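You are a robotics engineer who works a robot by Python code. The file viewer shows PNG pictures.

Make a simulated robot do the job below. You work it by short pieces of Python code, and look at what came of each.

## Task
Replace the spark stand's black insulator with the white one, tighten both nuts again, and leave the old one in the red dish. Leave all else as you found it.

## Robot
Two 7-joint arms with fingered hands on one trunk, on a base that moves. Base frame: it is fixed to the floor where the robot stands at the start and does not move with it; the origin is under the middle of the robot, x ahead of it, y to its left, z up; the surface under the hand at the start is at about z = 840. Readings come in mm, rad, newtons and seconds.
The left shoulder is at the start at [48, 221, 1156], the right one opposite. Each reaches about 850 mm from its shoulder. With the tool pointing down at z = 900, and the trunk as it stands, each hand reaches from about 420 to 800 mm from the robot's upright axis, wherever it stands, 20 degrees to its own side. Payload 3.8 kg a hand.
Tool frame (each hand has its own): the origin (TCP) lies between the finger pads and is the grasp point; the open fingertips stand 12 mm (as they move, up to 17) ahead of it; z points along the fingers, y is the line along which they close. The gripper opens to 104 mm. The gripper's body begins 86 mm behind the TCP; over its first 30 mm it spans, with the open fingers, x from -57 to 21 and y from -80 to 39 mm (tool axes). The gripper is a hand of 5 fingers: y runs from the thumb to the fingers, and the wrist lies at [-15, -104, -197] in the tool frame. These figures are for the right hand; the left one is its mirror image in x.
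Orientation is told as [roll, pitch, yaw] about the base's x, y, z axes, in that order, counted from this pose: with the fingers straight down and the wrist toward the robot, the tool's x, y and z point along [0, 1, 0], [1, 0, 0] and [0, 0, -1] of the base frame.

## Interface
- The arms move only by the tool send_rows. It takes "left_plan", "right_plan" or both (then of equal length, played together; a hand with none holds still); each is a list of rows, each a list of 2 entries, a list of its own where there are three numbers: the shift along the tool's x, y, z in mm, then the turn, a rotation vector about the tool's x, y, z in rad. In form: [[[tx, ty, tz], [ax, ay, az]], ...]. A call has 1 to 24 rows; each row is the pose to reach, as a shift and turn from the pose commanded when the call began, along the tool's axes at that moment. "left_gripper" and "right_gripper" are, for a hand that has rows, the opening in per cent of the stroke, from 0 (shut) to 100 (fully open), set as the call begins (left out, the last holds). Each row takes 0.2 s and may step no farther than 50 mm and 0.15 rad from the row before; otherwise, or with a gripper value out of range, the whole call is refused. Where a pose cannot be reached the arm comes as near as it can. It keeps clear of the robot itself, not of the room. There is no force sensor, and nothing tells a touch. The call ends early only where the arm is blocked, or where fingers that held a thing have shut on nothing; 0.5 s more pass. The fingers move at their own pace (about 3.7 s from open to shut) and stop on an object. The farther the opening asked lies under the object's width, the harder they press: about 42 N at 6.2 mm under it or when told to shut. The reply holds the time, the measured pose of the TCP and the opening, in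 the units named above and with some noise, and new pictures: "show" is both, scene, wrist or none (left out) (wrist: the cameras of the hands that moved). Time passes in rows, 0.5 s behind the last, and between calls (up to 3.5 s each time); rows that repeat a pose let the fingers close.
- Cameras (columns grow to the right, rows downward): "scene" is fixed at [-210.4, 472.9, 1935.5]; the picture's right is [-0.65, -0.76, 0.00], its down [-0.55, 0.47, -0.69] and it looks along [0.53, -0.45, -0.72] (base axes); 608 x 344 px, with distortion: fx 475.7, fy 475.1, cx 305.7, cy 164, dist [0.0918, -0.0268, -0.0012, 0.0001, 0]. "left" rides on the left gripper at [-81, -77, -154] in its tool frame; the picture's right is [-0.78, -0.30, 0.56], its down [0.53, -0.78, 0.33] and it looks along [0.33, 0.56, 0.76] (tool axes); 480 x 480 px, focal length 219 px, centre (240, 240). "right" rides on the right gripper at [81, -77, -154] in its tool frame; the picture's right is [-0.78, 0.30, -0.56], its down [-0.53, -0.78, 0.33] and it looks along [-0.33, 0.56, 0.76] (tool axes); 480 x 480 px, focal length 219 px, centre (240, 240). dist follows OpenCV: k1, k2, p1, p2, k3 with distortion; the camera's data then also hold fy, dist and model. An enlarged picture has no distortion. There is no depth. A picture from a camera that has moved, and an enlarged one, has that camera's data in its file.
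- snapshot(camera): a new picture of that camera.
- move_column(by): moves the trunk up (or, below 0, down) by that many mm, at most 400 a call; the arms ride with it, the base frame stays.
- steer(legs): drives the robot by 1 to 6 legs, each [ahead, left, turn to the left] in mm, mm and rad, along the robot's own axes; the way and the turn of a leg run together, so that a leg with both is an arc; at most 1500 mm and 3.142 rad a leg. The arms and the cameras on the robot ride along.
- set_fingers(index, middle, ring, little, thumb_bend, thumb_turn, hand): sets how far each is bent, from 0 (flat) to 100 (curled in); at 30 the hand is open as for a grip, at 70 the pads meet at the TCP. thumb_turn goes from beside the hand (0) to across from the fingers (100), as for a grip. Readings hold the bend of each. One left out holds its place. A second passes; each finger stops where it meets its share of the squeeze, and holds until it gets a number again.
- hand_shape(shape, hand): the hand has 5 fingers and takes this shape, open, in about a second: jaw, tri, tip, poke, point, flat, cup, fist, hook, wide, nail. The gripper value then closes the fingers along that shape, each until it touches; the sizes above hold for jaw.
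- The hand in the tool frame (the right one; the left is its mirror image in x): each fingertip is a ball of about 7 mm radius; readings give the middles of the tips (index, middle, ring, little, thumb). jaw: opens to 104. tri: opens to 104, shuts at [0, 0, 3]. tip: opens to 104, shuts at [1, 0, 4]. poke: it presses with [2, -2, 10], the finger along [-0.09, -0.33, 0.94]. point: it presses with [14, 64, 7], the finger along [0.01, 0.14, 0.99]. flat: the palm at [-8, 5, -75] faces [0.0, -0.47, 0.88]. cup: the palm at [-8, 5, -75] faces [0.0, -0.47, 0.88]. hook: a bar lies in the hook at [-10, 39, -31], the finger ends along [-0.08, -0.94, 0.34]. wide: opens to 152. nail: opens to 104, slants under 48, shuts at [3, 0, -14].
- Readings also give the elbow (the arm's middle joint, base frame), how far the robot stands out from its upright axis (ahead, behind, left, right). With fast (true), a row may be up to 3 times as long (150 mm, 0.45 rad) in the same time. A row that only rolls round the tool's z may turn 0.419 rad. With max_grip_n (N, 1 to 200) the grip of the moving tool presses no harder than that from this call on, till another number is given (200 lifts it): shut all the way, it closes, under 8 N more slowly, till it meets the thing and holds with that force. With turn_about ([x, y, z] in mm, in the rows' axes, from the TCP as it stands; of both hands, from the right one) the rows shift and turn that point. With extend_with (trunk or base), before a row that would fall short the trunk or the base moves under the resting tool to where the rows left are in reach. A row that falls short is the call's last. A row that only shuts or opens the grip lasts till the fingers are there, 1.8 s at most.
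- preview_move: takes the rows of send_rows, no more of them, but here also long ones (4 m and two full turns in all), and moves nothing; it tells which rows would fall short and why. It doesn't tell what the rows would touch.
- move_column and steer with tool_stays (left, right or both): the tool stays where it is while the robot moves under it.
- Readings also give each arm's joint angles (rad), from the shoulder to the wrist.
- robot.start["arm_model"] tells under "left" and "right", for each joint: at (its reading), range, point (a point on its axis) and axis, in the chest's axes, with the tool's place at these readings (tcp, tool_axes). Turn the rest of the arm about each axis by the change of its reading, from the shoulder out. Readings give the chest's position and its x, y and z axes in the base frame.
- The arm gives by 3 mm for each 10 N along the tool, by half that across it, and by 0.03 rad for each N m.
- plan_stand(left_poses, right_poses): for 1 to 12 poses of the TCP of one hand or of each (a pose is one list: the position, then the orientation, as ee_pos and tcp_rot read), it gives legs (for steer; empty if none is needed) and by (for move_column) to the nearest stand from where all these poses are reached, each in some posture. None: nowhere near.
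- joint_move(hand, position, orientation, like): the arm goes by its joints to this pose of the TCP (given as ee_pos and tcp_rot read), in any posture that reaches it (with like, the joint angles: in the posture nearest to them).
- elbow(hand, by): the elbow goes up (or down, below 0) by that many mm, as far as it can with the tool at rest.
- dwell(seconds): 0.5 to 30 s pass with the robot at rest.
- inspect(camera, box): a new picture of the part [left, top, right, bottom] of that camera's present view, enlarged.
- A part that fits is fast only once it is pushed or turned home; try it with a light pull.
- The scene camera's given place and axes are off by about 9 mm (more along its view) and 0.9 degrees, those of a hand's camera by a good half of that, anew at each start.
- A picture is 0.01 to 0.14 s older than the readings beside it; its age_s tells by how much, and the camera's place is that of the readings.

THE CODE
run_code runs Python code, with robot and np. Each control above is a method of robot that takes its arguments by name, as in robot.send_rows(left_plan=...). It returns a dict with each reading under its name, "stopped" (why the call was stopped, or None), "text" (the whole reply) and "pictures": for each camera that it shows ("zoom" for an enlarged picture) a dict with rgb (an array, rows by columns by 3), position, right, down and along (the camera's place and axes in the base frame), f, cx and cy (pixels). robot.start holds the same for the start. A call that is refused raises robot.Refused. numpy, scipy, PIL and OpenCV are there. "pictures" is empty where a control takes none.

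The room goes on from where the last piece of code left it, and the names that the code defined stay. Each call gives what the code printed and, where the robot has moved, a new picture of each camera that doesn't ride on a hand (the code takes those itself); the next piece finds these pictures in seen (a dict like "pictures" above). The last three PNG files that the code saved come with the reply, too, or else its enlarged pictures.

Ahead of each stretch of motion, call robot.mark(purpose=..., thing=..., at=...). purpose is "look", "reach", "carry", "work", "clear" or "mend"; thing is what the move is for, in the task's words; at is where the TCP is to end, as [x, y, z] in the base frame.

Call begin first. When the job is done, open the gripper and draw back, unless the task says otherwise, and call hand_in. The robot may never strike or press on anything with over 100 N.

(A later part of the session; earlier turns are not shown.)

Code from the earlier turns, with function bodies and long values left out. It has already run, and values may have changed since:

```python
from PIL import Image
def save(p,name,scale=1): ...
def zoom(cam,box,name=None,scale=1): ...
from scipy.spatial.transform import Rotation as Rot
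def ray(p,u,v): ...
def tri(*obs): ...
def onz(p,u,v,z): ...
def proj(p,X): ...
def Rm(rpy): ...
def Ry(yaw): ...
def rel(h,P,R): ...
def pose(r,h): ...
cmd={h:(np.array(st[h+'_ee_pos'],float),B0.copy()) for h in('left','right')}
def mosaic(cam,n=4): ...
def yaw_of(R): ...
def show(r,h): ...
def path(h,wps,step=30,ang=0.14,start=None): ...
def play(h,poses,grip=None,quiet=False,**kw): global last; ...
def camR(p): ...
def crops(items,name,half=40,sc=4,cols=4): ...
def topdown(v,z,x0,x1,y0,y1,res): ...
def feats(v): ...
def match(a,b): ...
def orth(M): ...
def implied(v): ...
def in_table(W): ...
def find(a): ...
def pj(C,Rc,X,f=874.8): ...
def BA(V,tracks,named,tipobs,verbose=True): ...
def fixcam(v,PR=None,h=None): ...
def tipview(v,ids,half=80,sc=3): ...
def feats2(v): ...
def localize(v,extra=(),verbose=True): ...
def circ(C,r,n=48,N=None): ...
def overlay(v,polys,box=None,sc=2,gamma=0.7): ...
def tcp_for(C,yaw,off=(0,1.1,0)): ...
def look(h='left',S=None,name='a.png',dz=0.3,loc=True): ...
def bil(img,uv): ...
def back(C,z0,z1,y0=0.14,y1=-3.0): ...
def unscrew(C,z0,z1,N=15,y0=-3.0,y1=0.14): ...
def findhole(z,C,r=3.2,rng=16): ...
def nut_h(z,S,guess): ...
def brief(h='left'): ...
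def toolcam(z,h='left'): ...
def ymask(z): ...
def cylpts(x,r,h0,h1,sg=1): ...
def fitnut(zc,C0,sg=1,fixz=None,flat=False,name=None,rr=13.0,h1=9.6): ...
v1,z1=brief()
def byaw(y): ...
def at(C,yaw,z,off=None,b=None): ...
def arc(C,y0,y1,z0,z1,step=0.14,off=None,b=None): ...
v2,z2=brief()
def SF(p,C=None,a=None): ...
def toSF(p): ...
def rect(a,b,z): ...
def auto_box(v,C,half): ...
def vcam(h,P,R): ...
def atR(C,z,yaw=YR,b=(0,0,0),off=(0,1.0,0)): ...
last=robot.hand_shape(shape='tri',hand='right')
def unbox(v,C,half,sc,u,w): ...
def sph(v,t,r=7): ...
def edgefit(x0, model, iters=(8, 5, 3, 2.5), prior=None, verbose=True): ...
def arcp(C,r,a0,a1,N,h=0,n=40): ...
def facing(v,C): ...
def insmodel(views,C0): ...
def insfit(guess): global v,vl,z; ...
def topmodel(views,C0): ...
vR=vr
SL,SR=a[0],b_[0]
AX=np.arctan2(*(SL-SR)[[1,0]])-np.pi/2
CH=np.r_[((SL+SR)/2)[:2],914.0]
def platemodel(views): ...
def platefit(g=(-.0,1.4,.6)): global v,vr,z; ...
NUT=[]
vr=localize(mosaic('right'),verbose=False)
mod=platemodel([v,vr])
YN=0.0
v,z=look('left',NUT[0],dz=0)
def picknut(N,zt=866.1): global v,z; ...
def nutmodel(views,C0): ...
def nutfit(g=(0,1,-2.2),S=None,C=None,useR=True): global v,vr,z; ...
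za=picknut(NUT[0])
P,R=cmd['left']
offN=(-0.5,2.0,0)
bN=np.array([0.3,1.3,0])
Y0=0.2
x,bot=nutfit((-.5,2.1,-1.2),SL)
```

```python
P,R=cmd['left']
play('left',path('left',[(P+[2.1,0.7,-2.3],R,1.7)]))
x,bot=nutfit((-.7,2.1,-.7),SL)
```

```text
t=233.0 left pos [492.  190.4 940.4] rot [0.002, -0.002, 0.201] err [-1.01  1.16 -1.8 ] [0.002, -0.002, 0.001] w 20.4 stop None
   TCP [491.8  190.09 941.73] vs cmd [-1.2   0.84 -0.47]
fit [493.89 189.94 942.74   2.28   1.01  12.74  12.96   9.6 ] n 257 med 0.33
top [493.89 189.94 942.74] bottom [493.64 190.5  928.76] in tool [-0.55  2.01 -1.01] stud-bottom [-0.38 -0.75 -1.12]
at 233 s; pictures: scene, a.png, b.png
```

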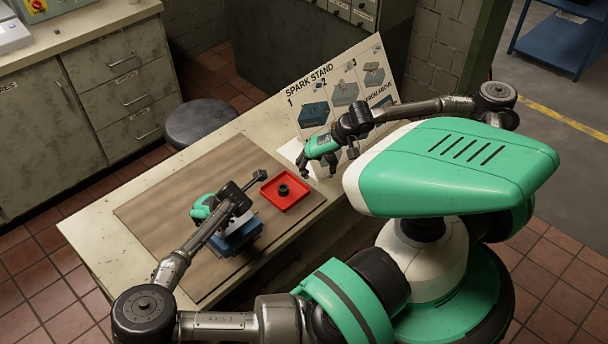

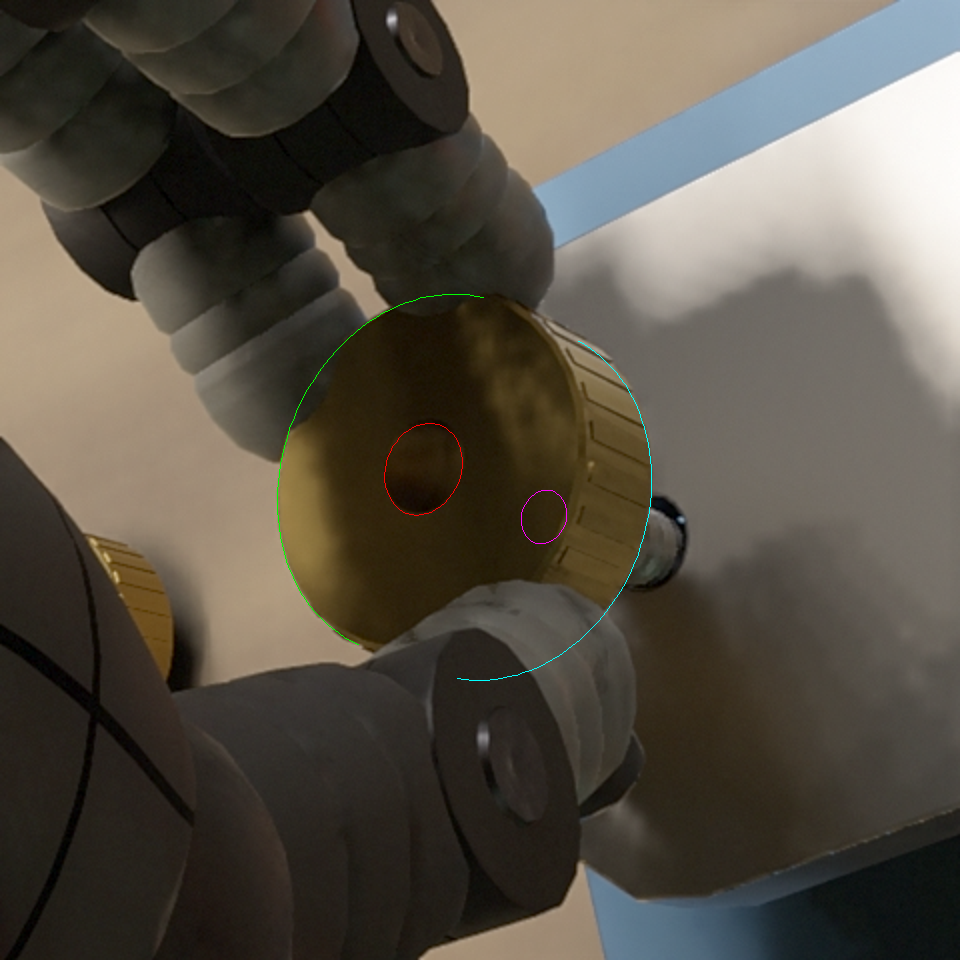

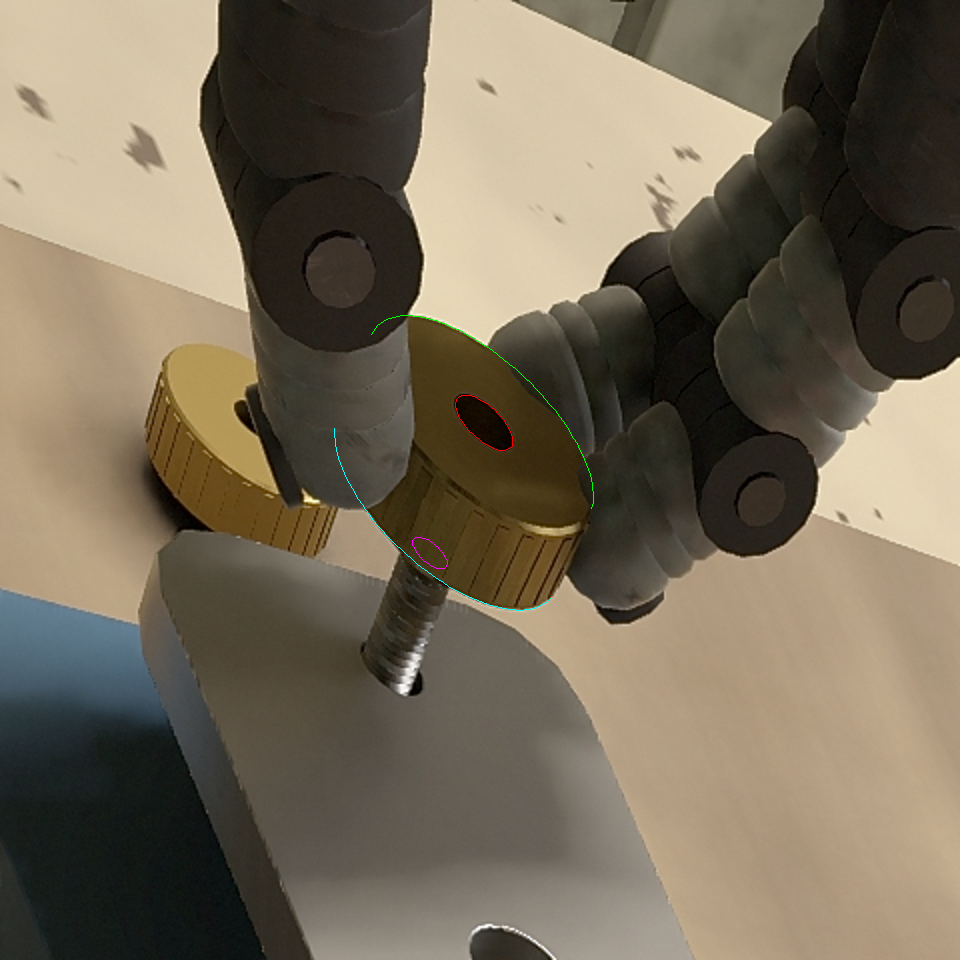

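```python
P,R=cmd['left']; d=np.array([-.5,-.6,0])
play('left',[(P+d+[0,0,-.4],R)]+path('left',[(P+d+[0,0,-4],R,1.3),(P+d+[0,0,-11.2],R,2.0)],start=(P+d+[0,0,-.4],R)))
x,bot=nutfit((-.6,2.0,-1.3),SL)
```

```text
t=235.1 left pos [491.6 189.7 932.2] rot [0.001, -0.002, 0.201] err [-0.91  1.06  1.2 ] [0.001, -0.002, 0.001] w 21.3 stop None
   TCP [491.58 189.08 931.99] vs cmd [-0.93  0.43  0.99]
fit [493.38 189.67 933.54   0.45   1.48  12.74  12.97   9.6 ] n 281 med 0.26
top [493.38 189.67 933.54] bottom [493.02 189.78 919.54] in tool [ 0.23  1.89 -1.55] stud-bottom [ 0.25 -0.03  8.09]
at 235 s; pictures: scene, a.png, b.png
```

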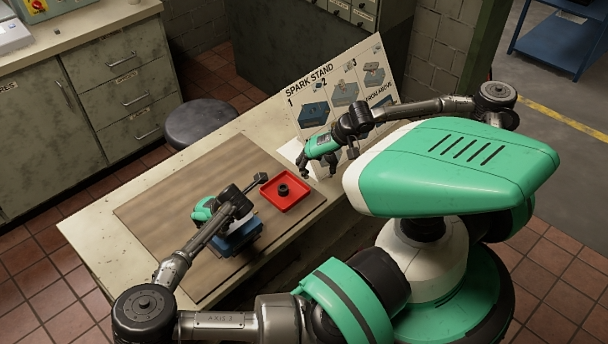

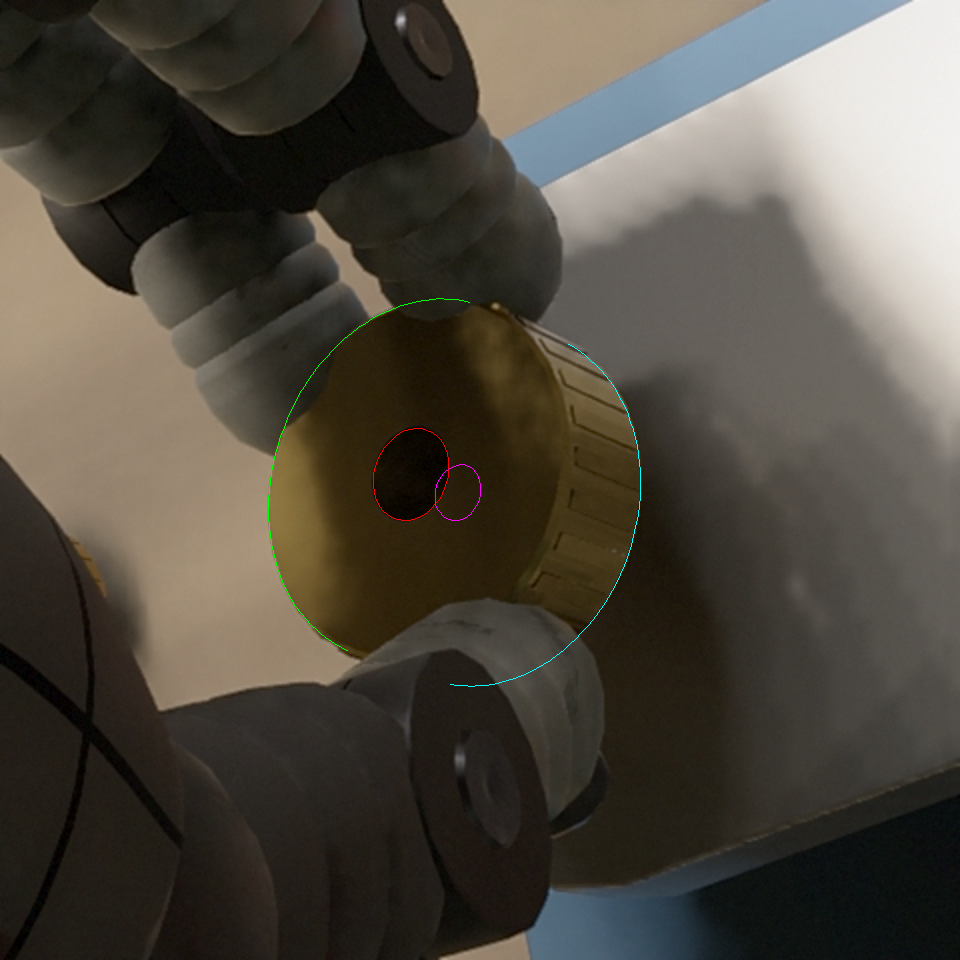

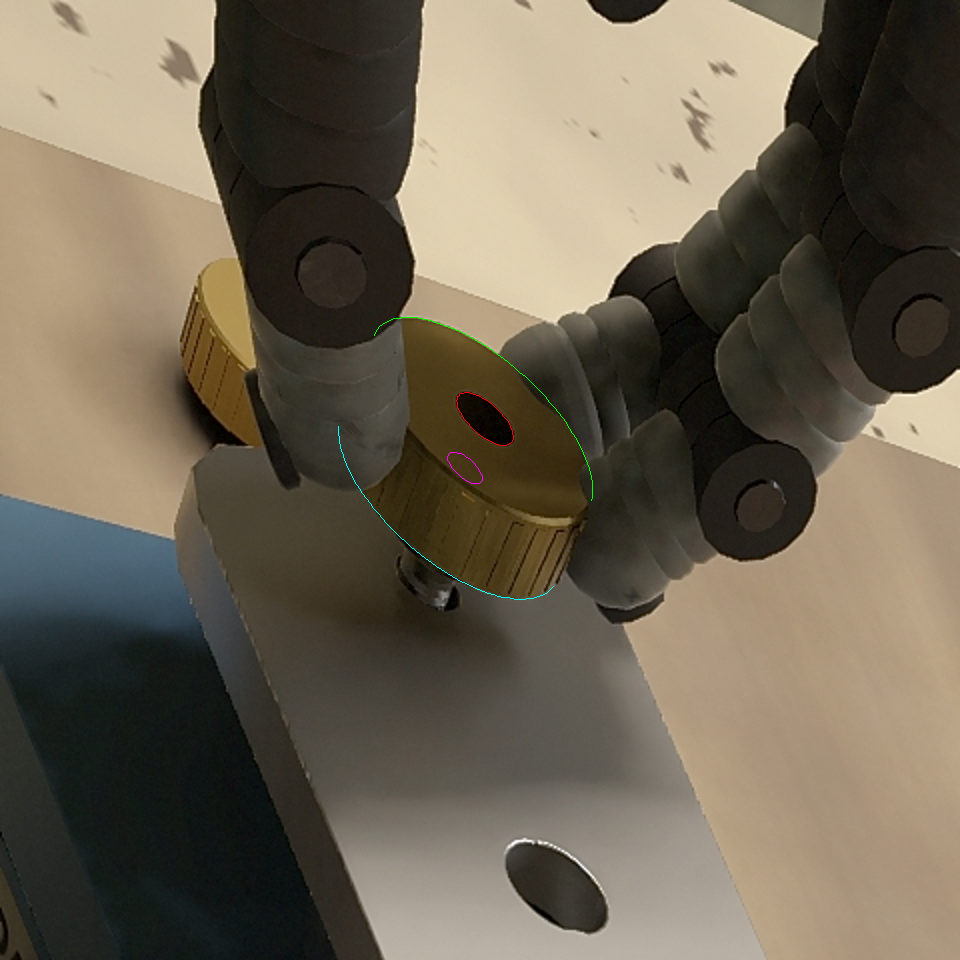

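```python
robot.mark(purpose='work',thing='left nut',at=[493,190,927])
OFF=np.array([0,1.8,0]); BY={'y':[-3.0,0.2,1.0],'b':np.array([[-0.3,0.7,0],[-0.6,0.7,0],[-0.4,0.7,0]])}
print(at(SL,0.2,931)[0],cmd['left'][0])
play('left',arc(SL,0.2,-3.0,930.8,929.6,0.16)); turned=3.2
x,bot=nutfit((0,1.8,-2),SL)
```

```text
[492.1  188.69 931.  ] [492.51 188.64 931.  ]
t=239.6 left pos [494.5 190.5 930.4] rot [0.001, 0.001, -2.997] err [-0.85  1.2   0.8 ] [-0.001, -0.001, 0.003] w 20.3 stop None
   TCP [494.58 189.71 930.65] vs cmd [-0.77  0.4   1.05]
fit [493.14 189.66 931.69   0.28   0.17  12.74  13.     9.61] n 274 med 0.27
top [493.14 189.66 931.69] bottom [493.1  189.73 917.69] in tool [-0.16  1.43 -1.05] stud-bottom [0.17 0.02 9.94]
at 240 s; pictures: scene, a.png, b.png
```

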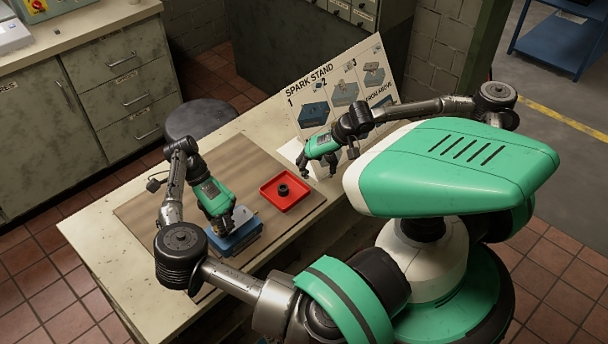

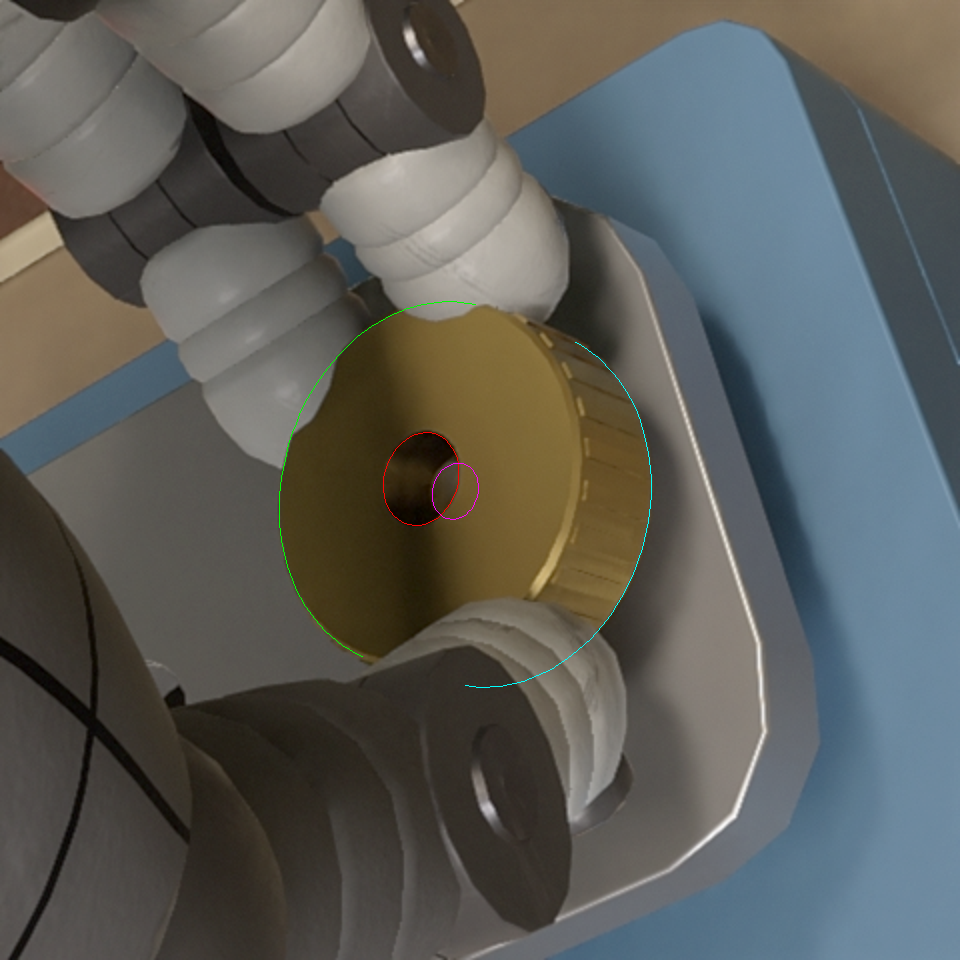

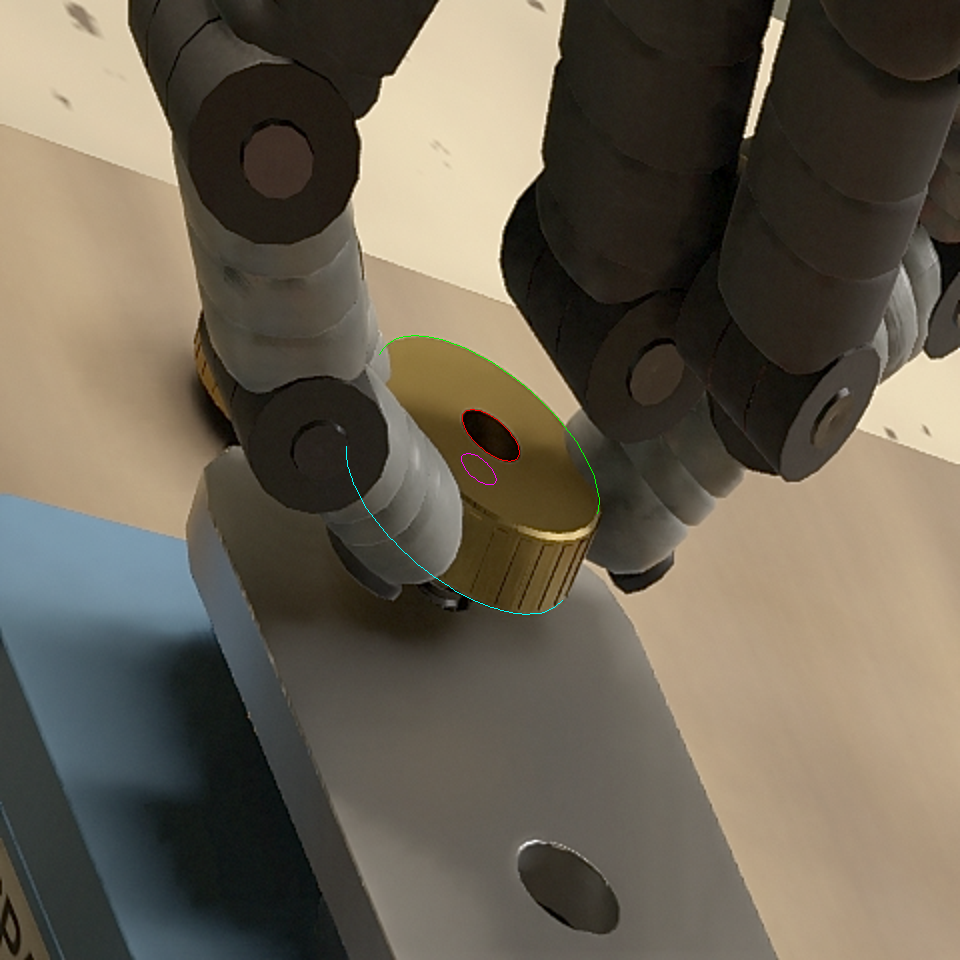

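```python
def rewind(C,z0,z1,y0,y1): return play('left',[at(C,y0,z0)]*2+arc(C,y0,y1,z0,z1,0.29),grip=36,quiet=True)
def screw(C,z0,z1,y0,y1,N=15,step=0.2,g=14): return play('left',[at(C,y0,z0)]*4+arc(C,y0,y1,z0,z1,step),grip=g,max_grip_n=N)
top=x[2]
for k in range(4):
    rewind(SL,cmd['left'][0][2]+.3,top-1.6,-3.0,1.0)
    screw(SL,top-1.6,top-2.4,1.0,-3.0); turned+=4
    x,bot=nutfit(S=SL,C=[*SL[:2],top-.64]); print('== turns %.2f top %.2f'%(turned/6.283,x[2]))
    d=top-x[2]; top=x[2]
    if not 0.25<d<1.2: break
```

```text
t=250.3 left pos [494.8 188.6 930. ] rot [0.008, -0.003, -3.003] err [-0.55 -0.7   0.71] [-0.008, 0.002, -0.003] w 20.5 stop None
   TCP [494.88 188.99 929.57] vs cmd [-0.46 -0.31  0.27]
fit [493.31 189.85 930.84   0.42   0.05  12.73  12.99   9.58] n 270 med 0.26
top [493.31 189.85 930.84] bottom [493.3  189.96 916.84] in tool [-1.07  1.44 -1.28] stud-bottom [-0.04 -0.21 10.79]
== turns 1.15 top 930.84
t=262.4 left pos [494.9 190.  928.3] rot [0.0, 0.003, -2.998] err [-0.45  0.7  -0.14] [0.0, -0.003, 0.002] w 18.6 stop None
   TCP [494.99 191.04 927.78] vs cmd [-0.36  1.73 -0.66]
fit [493.98 190.01 930.38   0.32   0.04  12.74  13.01   9.58] n 302 med 0.27
top [493.98 190.01 930.38] bottom [493.97 190.09 916.38] in tool [ 0.87  1.13 -2.61] stud-bottom [-0.71 -0.34 11.25]
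== turns 1.78 top 930.38
t=273.3 left pos [494.6 189.3 928.1] rot [0.007, -0.002, -3.003] err [-0.75 -0.    0.12] [-0.007, 0.001, -0.003] w 22.0 stop None
   TCP [495.4  190.07 928.13] vs cmd [0.06 0.76 0.15]
fit [493.79 190.18 929.64   0.09   0.07  12.75  13.     9.61] n 273 med 0.27
top [493.79 190.18 929.64] bottom [493.78 190.2  915.64] in tool [-0.33  1.59 -1.51] stud-bottom [-0.51 -0.45 11.99]
== turns 2.42 top 929.64
t=284.1 left pos [495.1 190.7 927.1] rot [0.0, 0.001, -2.996] err [-0.25  1.4  -0.14] [0.0, -0.001, 0.004] w 21.7 stop None
   TCP [495.06 190.49 926.64] vs cmd [-0.28  1.19 -0.6 ]
fit [493.44 189.92 929.11   0.2   -0.15  12.72  13.03   9.6 ] n 286 med 0.34
top [493.44 189.92 929.11] bottom [493.48 189.97 915.11] in tool [ 0.33  1.69 -2.47] stud-bottom [-0.21 -0.22 12.53]
== turns 3.06 top 929.11
at 284 s; pictures: scene, a.png, b.png
```

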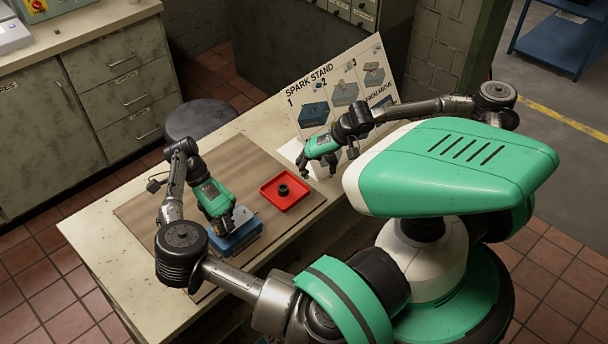

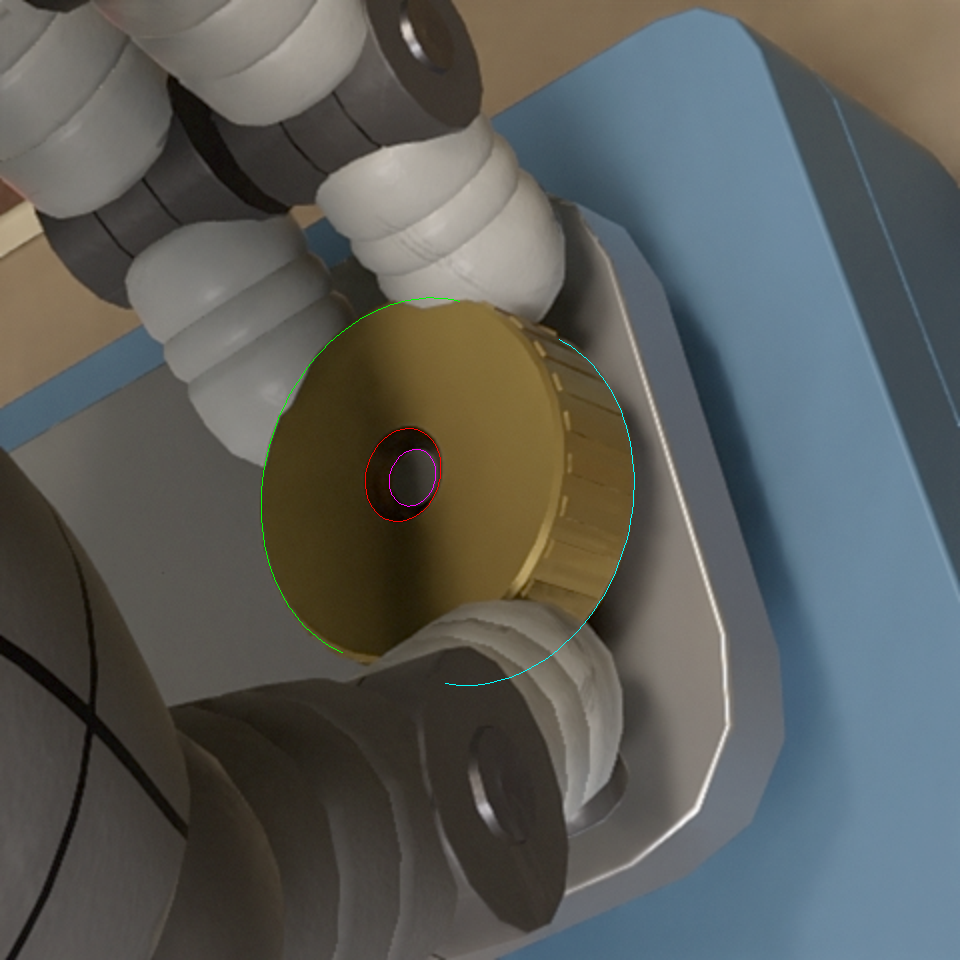

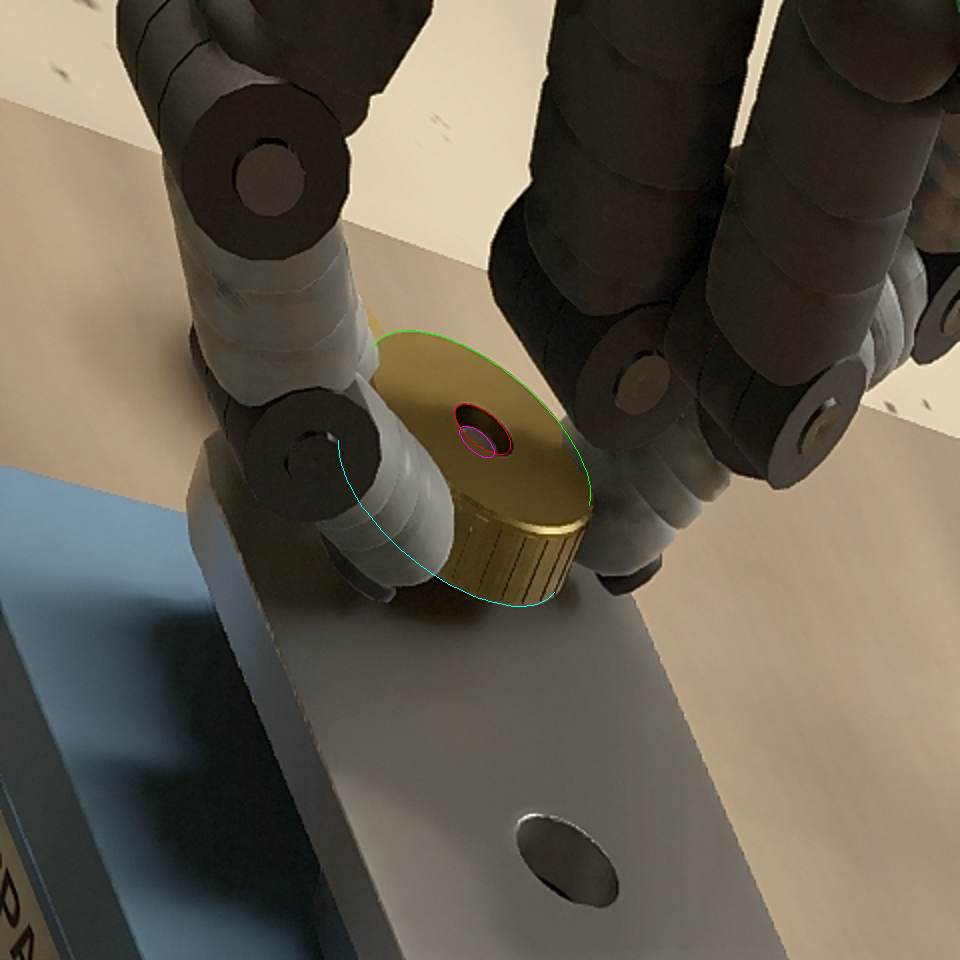

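```python
def strip(zc,x):
    a=np.deg2rad(np.arange(0,360,.25)); f=facing(zc,x[:3])
    rows=[bil(zc['rgb'].astype(float),proj(zc,arcp(x[:3],13,0,a[-1],x[3:5],-h,len(a)))) for h in np.linspace(-1,9,60)]
    s=np.array(rows); s[:,np.cos(a-f)<0.3]=0; return (255*(s/max(1,np.percentile(s,99.5))).clip(0,1)**.7).astype(np.uint8)
rewind(SL,cmd['left'][0][2]+.3,top-1.5,-3.0,1.0)
screw(SL,top-1.5,top-2.2,1.0,-3.0); turned+=4
x,bot=nutfit(S=SL,C=[*SL[:2],top-.64]); print('== turns %.2f top %.2f'%(turned/6.283,x[2])); top=x[2]
rewind(SL,cmd['left'][0][2]+.3,926.7,-3.0,1.0)
screw(SL,926.7,926.5,1.0,-1.0,N=30,step=.16); turned+=2
x,bot=nutfit(S=SL,C=[*SL[:2],top-.3]); print('== turns %.2f top %.2f'%(turned/6.283,x[2]),last['left_fingertips']); STR=[strip(z,x)]
```

```text
t=294.7 left pos [495.5 190.  924.3] rot [0.002, 0.0, -3.002] err [ 0.15  0.7  -2.61] [-0.002, -0.0, -0.002] w 19.2 stop None
   TCP [494.9  190.61 926.16] vs cmd [-0.44  1.3  -0.75]
fit [493.68 190.04 928.44   0.34  -0.11  12.71  13.     9.59] n 303 med 0.27
top [493.68 190.04 928.44] bottom [493.71 190.12 914.44] in tool [ 0.4   1.28 -2.29] stud-bottom [-0.44 -0.37 13.19]
== turns 3.69 top 928.44
t=303.6 left pos [493.2 192.4 926.6] rot [0.003, -0.009, -1.001] err [0.42 1.84 0.1 ] [-0.006, -0.007, -0.001] w 18.7 stop None
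   TCP [493.96 192.5  926.01] vs cmd [ 1.18  1.93 -0.49]
fit [493.68 189.51 928.07   0.08   0.11  12.85  13.01   9.63] n 276 med 0.19
top [493.68 189.51 928.07] bottom [493.65 189.53 914.07] in tool [-1.85  2.37 -2.06] stud-bottom [-0.38  0.22 13.56]
== turns 4.01 top 928.07 [[-8.9, 18.0, 3.4], [9.0, 15.7, 2.6], [25.0, -4.6, -66.3], [37.4, -5.5, -71.3], [-0.1, -15.1, 1.9]]
at 304 s; pictures: scene, a.png, b.png
```

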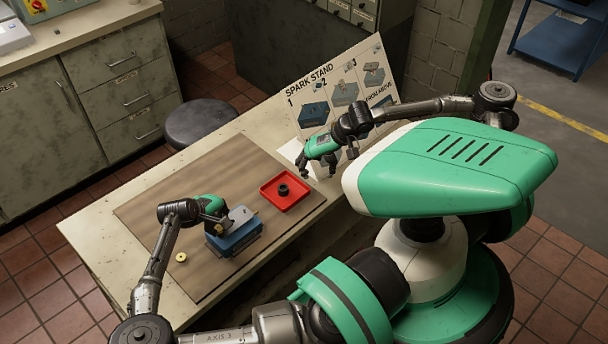

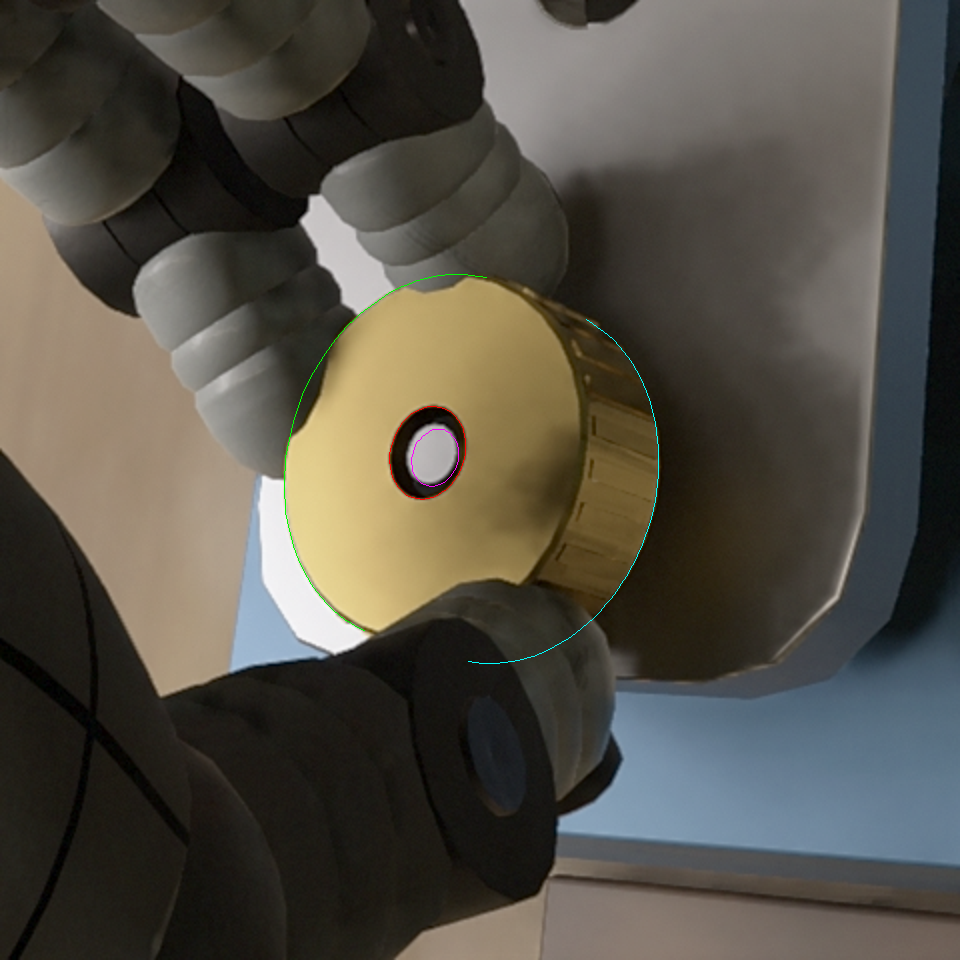

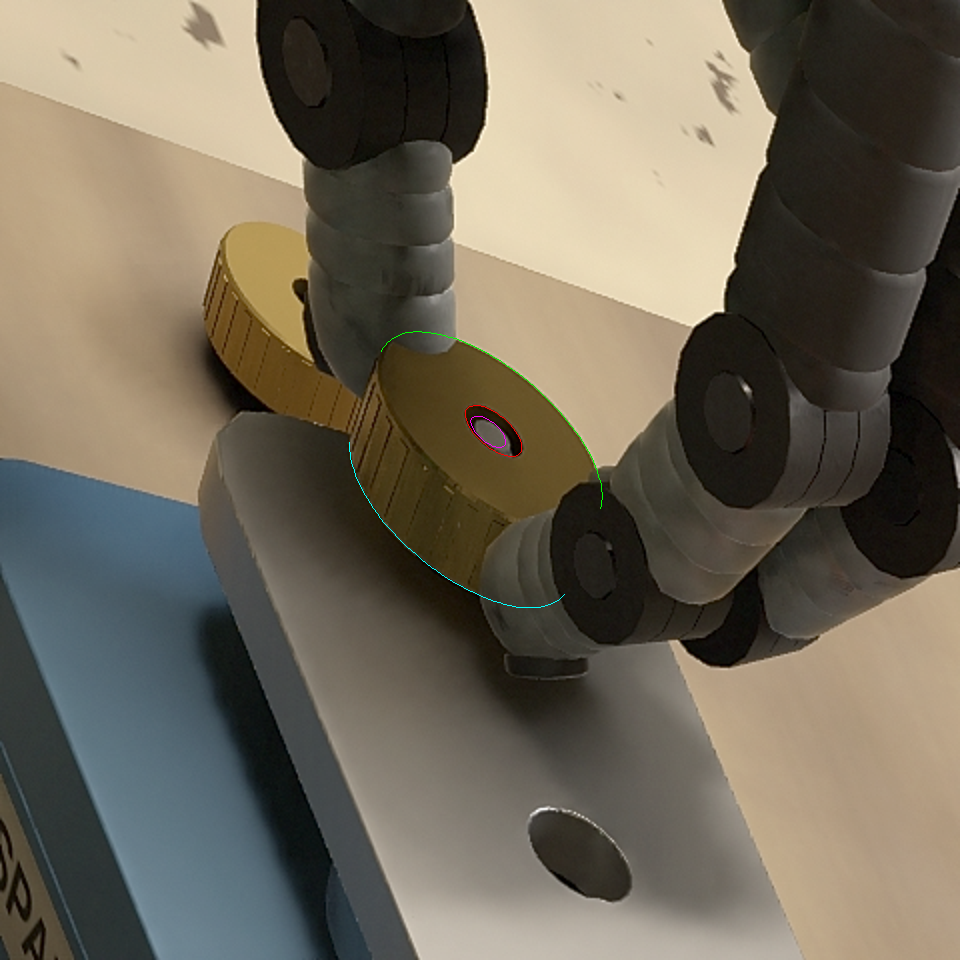

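```python
def lag(): return Rot.from_matrix(v['T'][1]@cmd['left'][1].T).as_rotvec()[2]*1000
print('lag',lag()); ZZ=[z]
yw=-1.0
for k in range(1):
    play('left',arc(SL,yw,yw-.52,926.5,926.5,.11,b=np.array([0.5,1.5,0]))); yw-=.52; turned+=.52
    x,bot=nutfit(S=SL,C=[*SL[:2],928]); print('== turns %.2f top %.2f lag %.1f'%(turned/6.283,x[2],lag()),last['left_fingertips']); STR.append(strip(z,x)); ZZ.append(z)
Image.fromarray(np.vstack(STR)).save('c.png')
```

```text
lag 1.8272628610478936
t=304.9 left pos [493.2 191.5 924.5] rot [0.006, -0.008, -1.513] err [ 0.53  1.45 -2.  ] [-0.008, -0.006, 0.007] w 18.8 stop None
   TCP [493.5  191.67 925.9 ] vs cmd [ 0.83  1.62 -0.6 ]
fit [492.1  189.19 928.07  -0.71   0.02  12.76  13.     9.59] n 230 med 0.4
top [492.1  189.19 928.07] bottom [492.1  189.02 914.07] in tool [-1.53  2.4  -2.18] stud-bottom [ 1.17  0.73 13.56]
== turns 4.09 top 928.07 lag 7.3 [[-8.9, 18.0, 3.4], [11.2, 13.5, 2.1], [25.0, -4.6, -66.3], [37.4, -5.5, -71.3], [-2.7, -14.9, 2.0]]
at 305 s; pictures: scene, a.png, b.png, c.png
```

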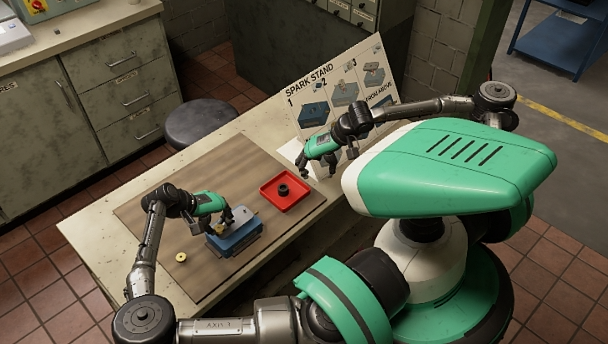

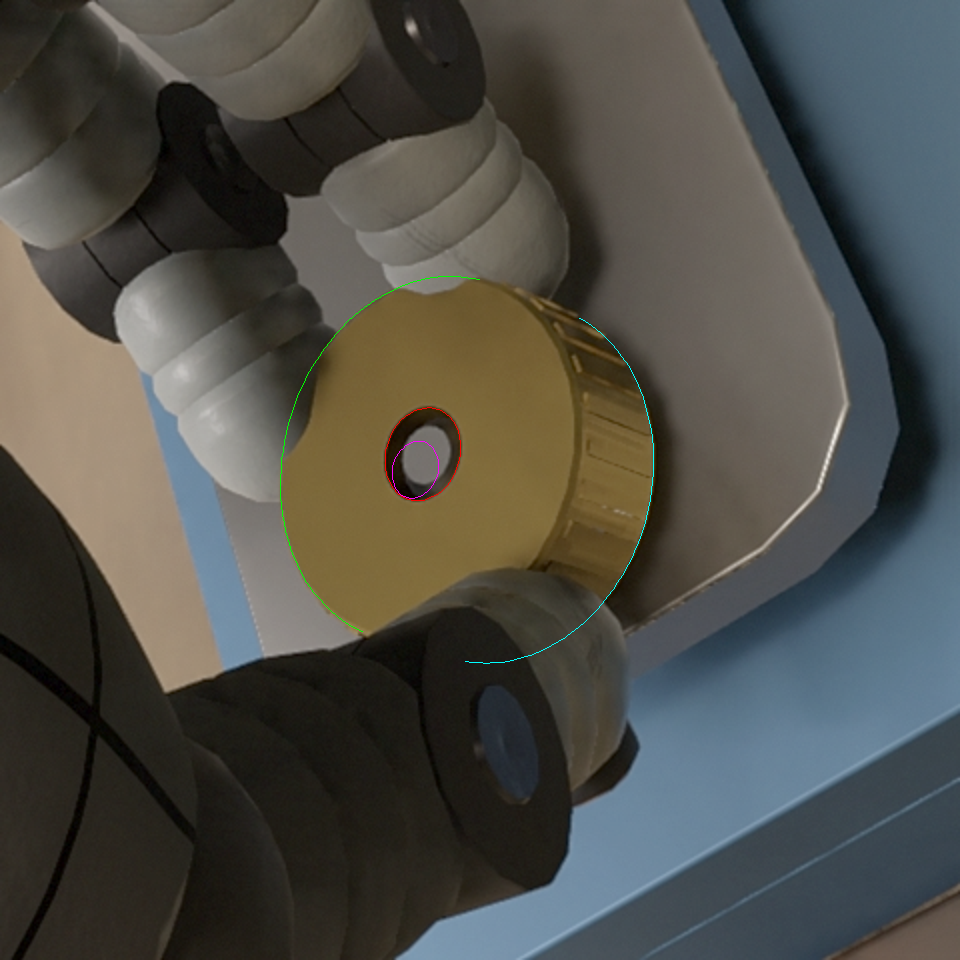

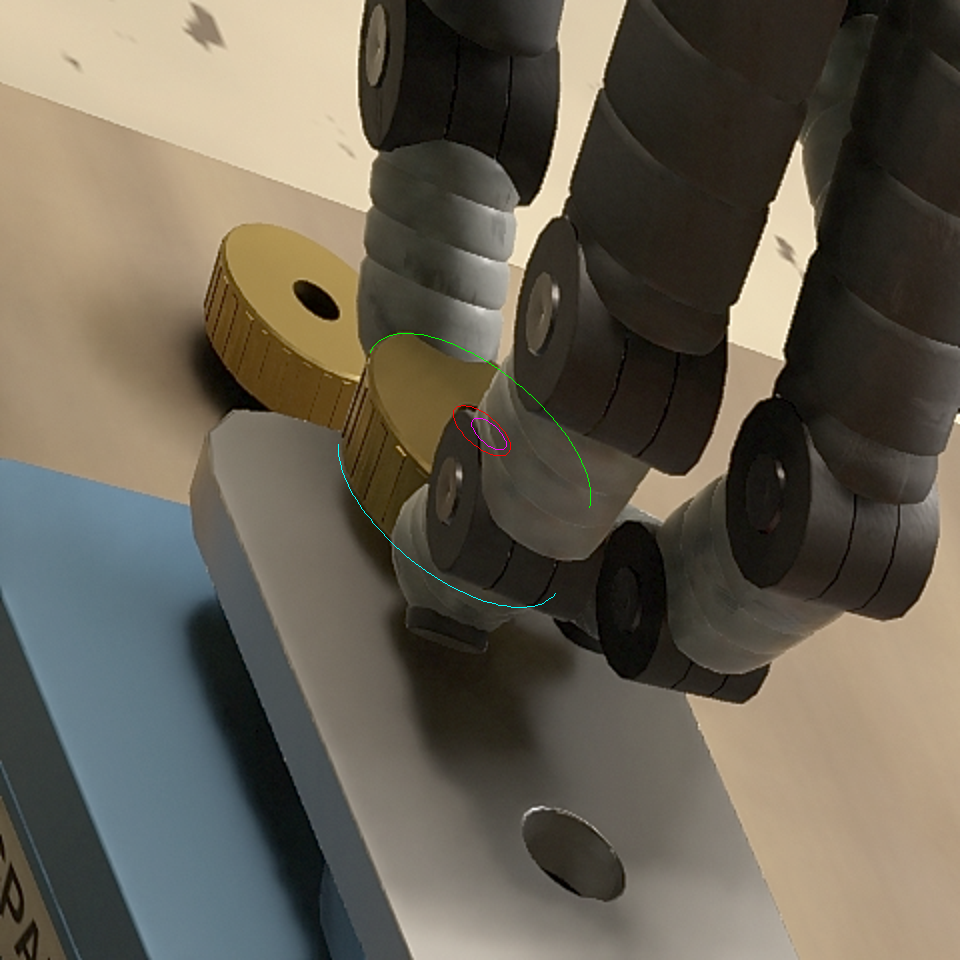

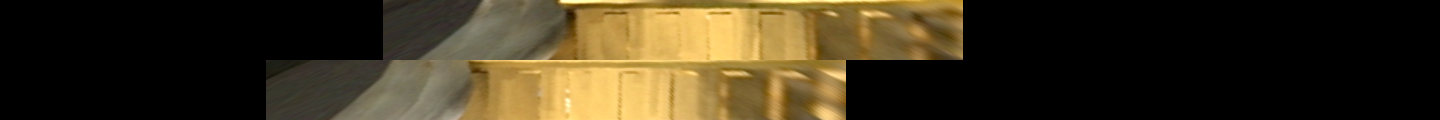

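```python
play('left',arc(SL,yw,yw-.33,926.5,926.5,.085,b=np.array([0.0,1.3,0]))); yw-=.33; turned+=.33
x,bot=nutfit(S=SL,C=[*SL[:2],928],useR=False); print('== turns %.2f top %.2f lag %.1f'%(turned/6.283,x[2],lag()),last['left_fingertips']); STR.append(strip(z,x)); ZZ.append(z)
Image.fromarray(np.vstack(STR)[:,200:1000]).resize((1600,360)).save('c.png'); zoom('scene',[190,200,280,260],'b.png',2);
```

```text
t=306.1 left pos [494.3 191.2 925.7] rot [0.006, -0.008, -1.845] err [ 0.54  1.02 -0.8 ] [-0.009, -0.004, 0.005] w 18.4 stop None
   TCP [494.65 191.38 925.97] vs cmd [ 0.89  1.2  -0.53]
fit [492.35 189.73 928.55  -1.16  -0.11  12.57  12.99   9.58] n 143 med 0.17
top [492.35 189.73 928.55] bottom [492.38 189.45 914.55] in tool [-1.76  2.22 -2.59] stud-bottom [ 0.89  0.3  13.08]
== turns 4.15 top 928.55 lag 9.2 [[-8.9, 18.0, 3.4], [10.1, 14.8, 2.5], [25.0, -4.6, -66.3], [37.4, -5.5, -71.3], [-1.1, -14.9, 2.6]]
at 306 s; pictures: scene, a.png, c.png, b.png
```

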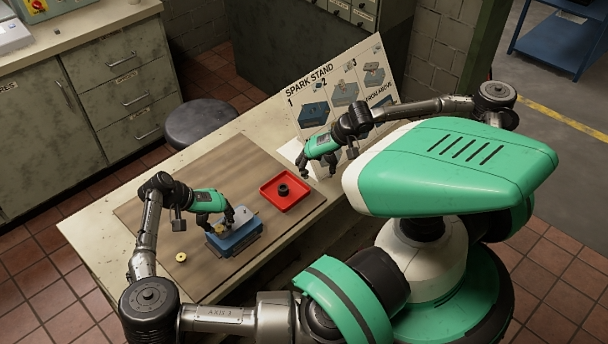

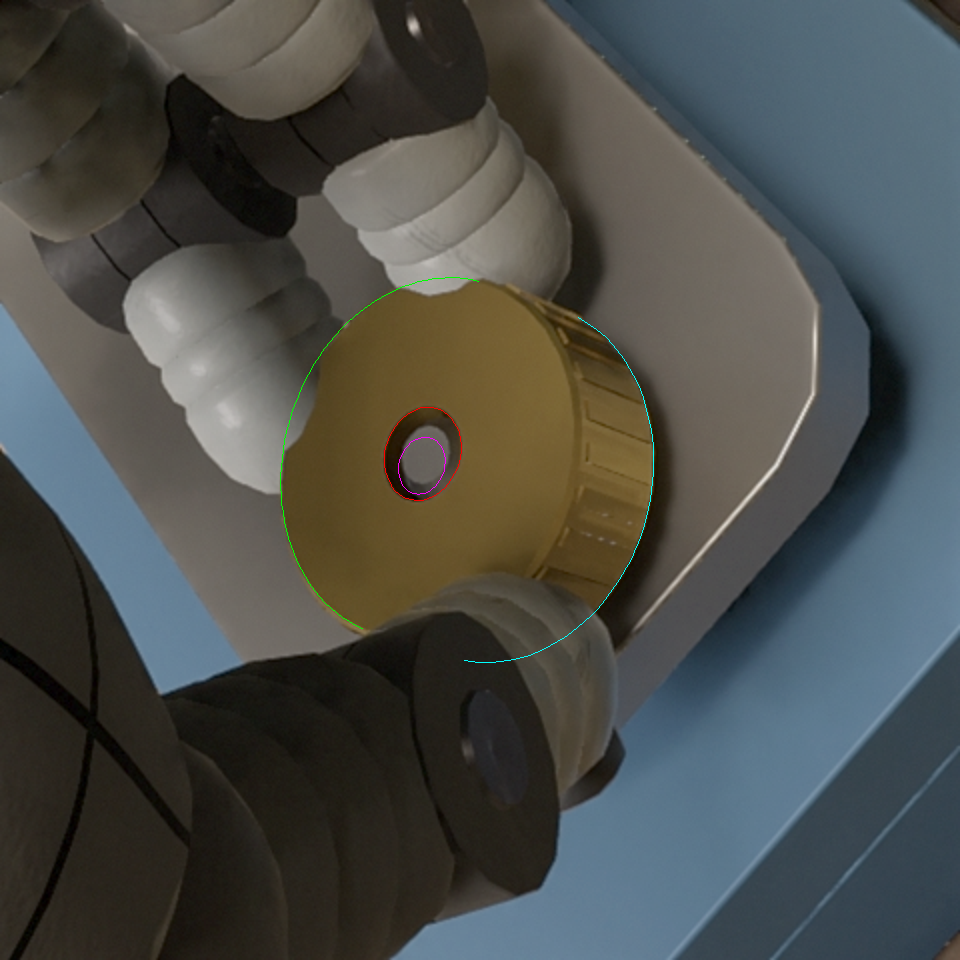

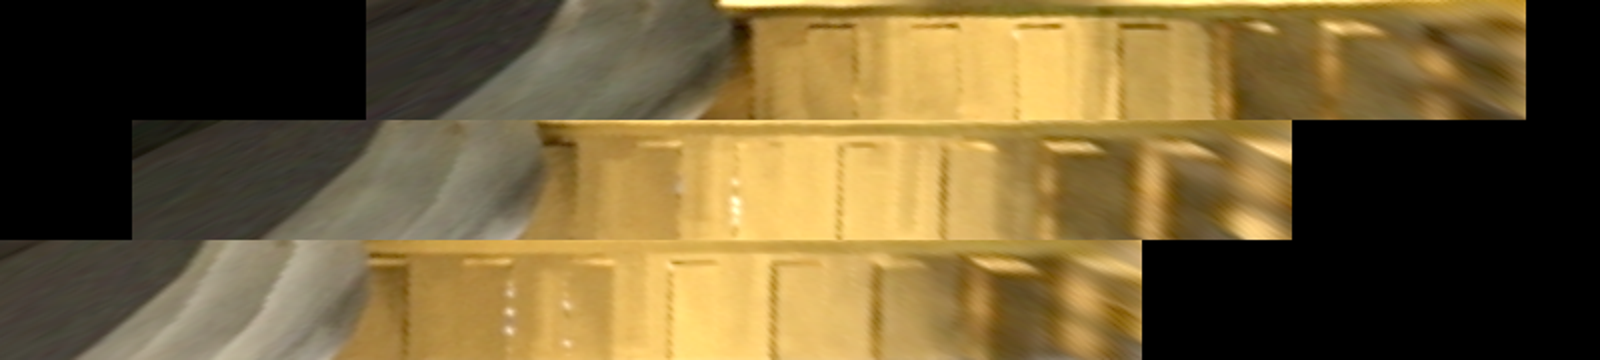

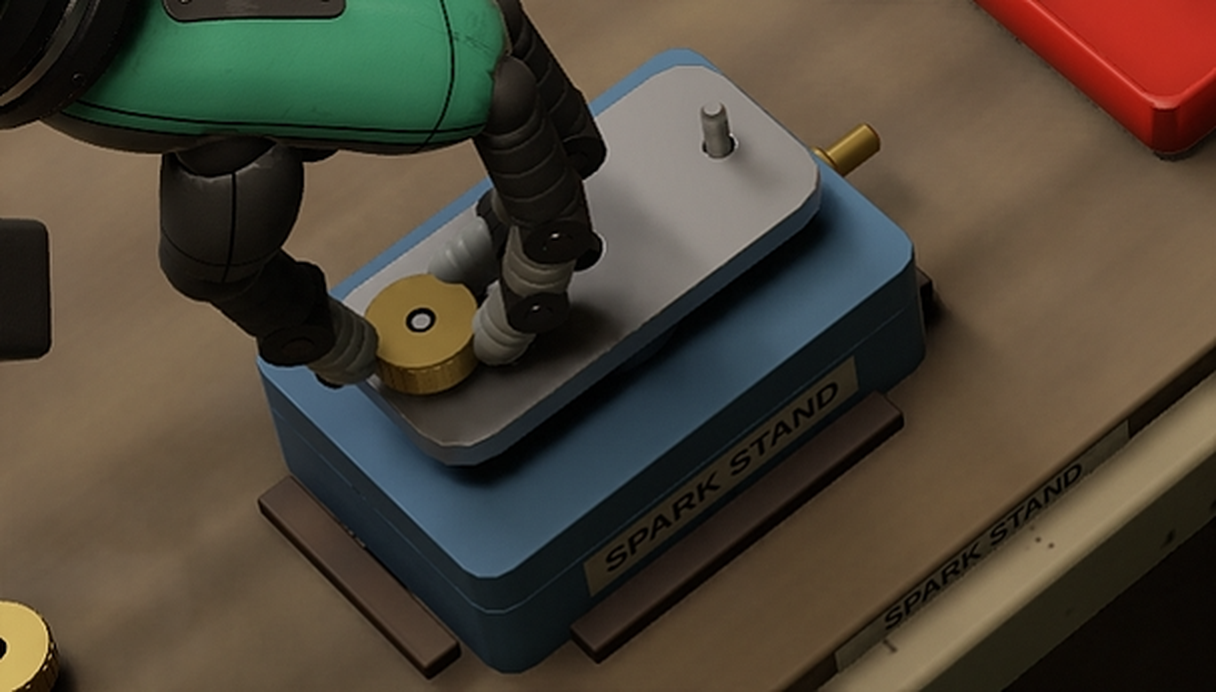

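```python
def flatfit(S):
    global v,z
    v,z=brief(); uv,s=findhole(z,np.array([*S[:2],928.0]),rng=22); C=onz(z,*uv,928.0); return np.r_[C,0,0]
for k in range(2):
    play('left',arc(SL,yw,yw-.1,926.5,926.5,.05,b=np.array([0.4,1.3,0]))); yw-=.1; turned+=.1
    x=flatfit(SL); print('== turns %.2f lag %.1f'%(turned/6.283,lag()),x,last['left_fingertips']); STR.append(strip(z,x)); ZZ.append(z)
Image.fromarray(np.vstack(STR)[:,150:950]).resize((1600,600)).save('c.png'); zoom('scene',[190,200,280,260],'b.png',2);
Image.fromarray(np.hstack([q['rgb'][60:440,40:360] for q in ZZ])).save('a.png')
```

```text
t=307.0 left pos [494.7 189.2 924.8] rot [0.005, -0.005, -1.946] err [ 1.17 -0.92 -1.7 ] [-0.006, -0.003, 0.004] w 18.5 stop None
   TCP [494.33 190.33 926.17] vs cmd [ 0.8   0.21 -0.33]
== turns 4.16 lag 3.5 [492.18 189.21 928.     0.     0.  ] [[-8.4, 17.1, 3.6], [9.8, 15.1, 2.7], [25.0, -4.6, -66.3], [37.4, -5.5, -71.3], [0.9, -14.8, 1.4]]
t=308.0 left pos [494.7 189.  924.6] rot [0.004, -0.003, -2.05] err [ 1.   -1.05 -1.9 ] [-0.005, -0.002, 0.0] w 18.5 stop None
   TCP [494.27 190.12 926.28] vs cmd [ 0.57  0.08 -0.22]
== turns 4.18 lag 0.1 [492.13 189.09 928.     0.     0.  ] [[-8.4, 17.1, 3.6], [9.8, 15.1, 2.7], [25.0, -4.6, -66.3], [37.4, -5.5, -71.3], [0.9, -14.8, 1.4]]
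at 308 s; pictures: scene, c.png, b.png, a.png
```

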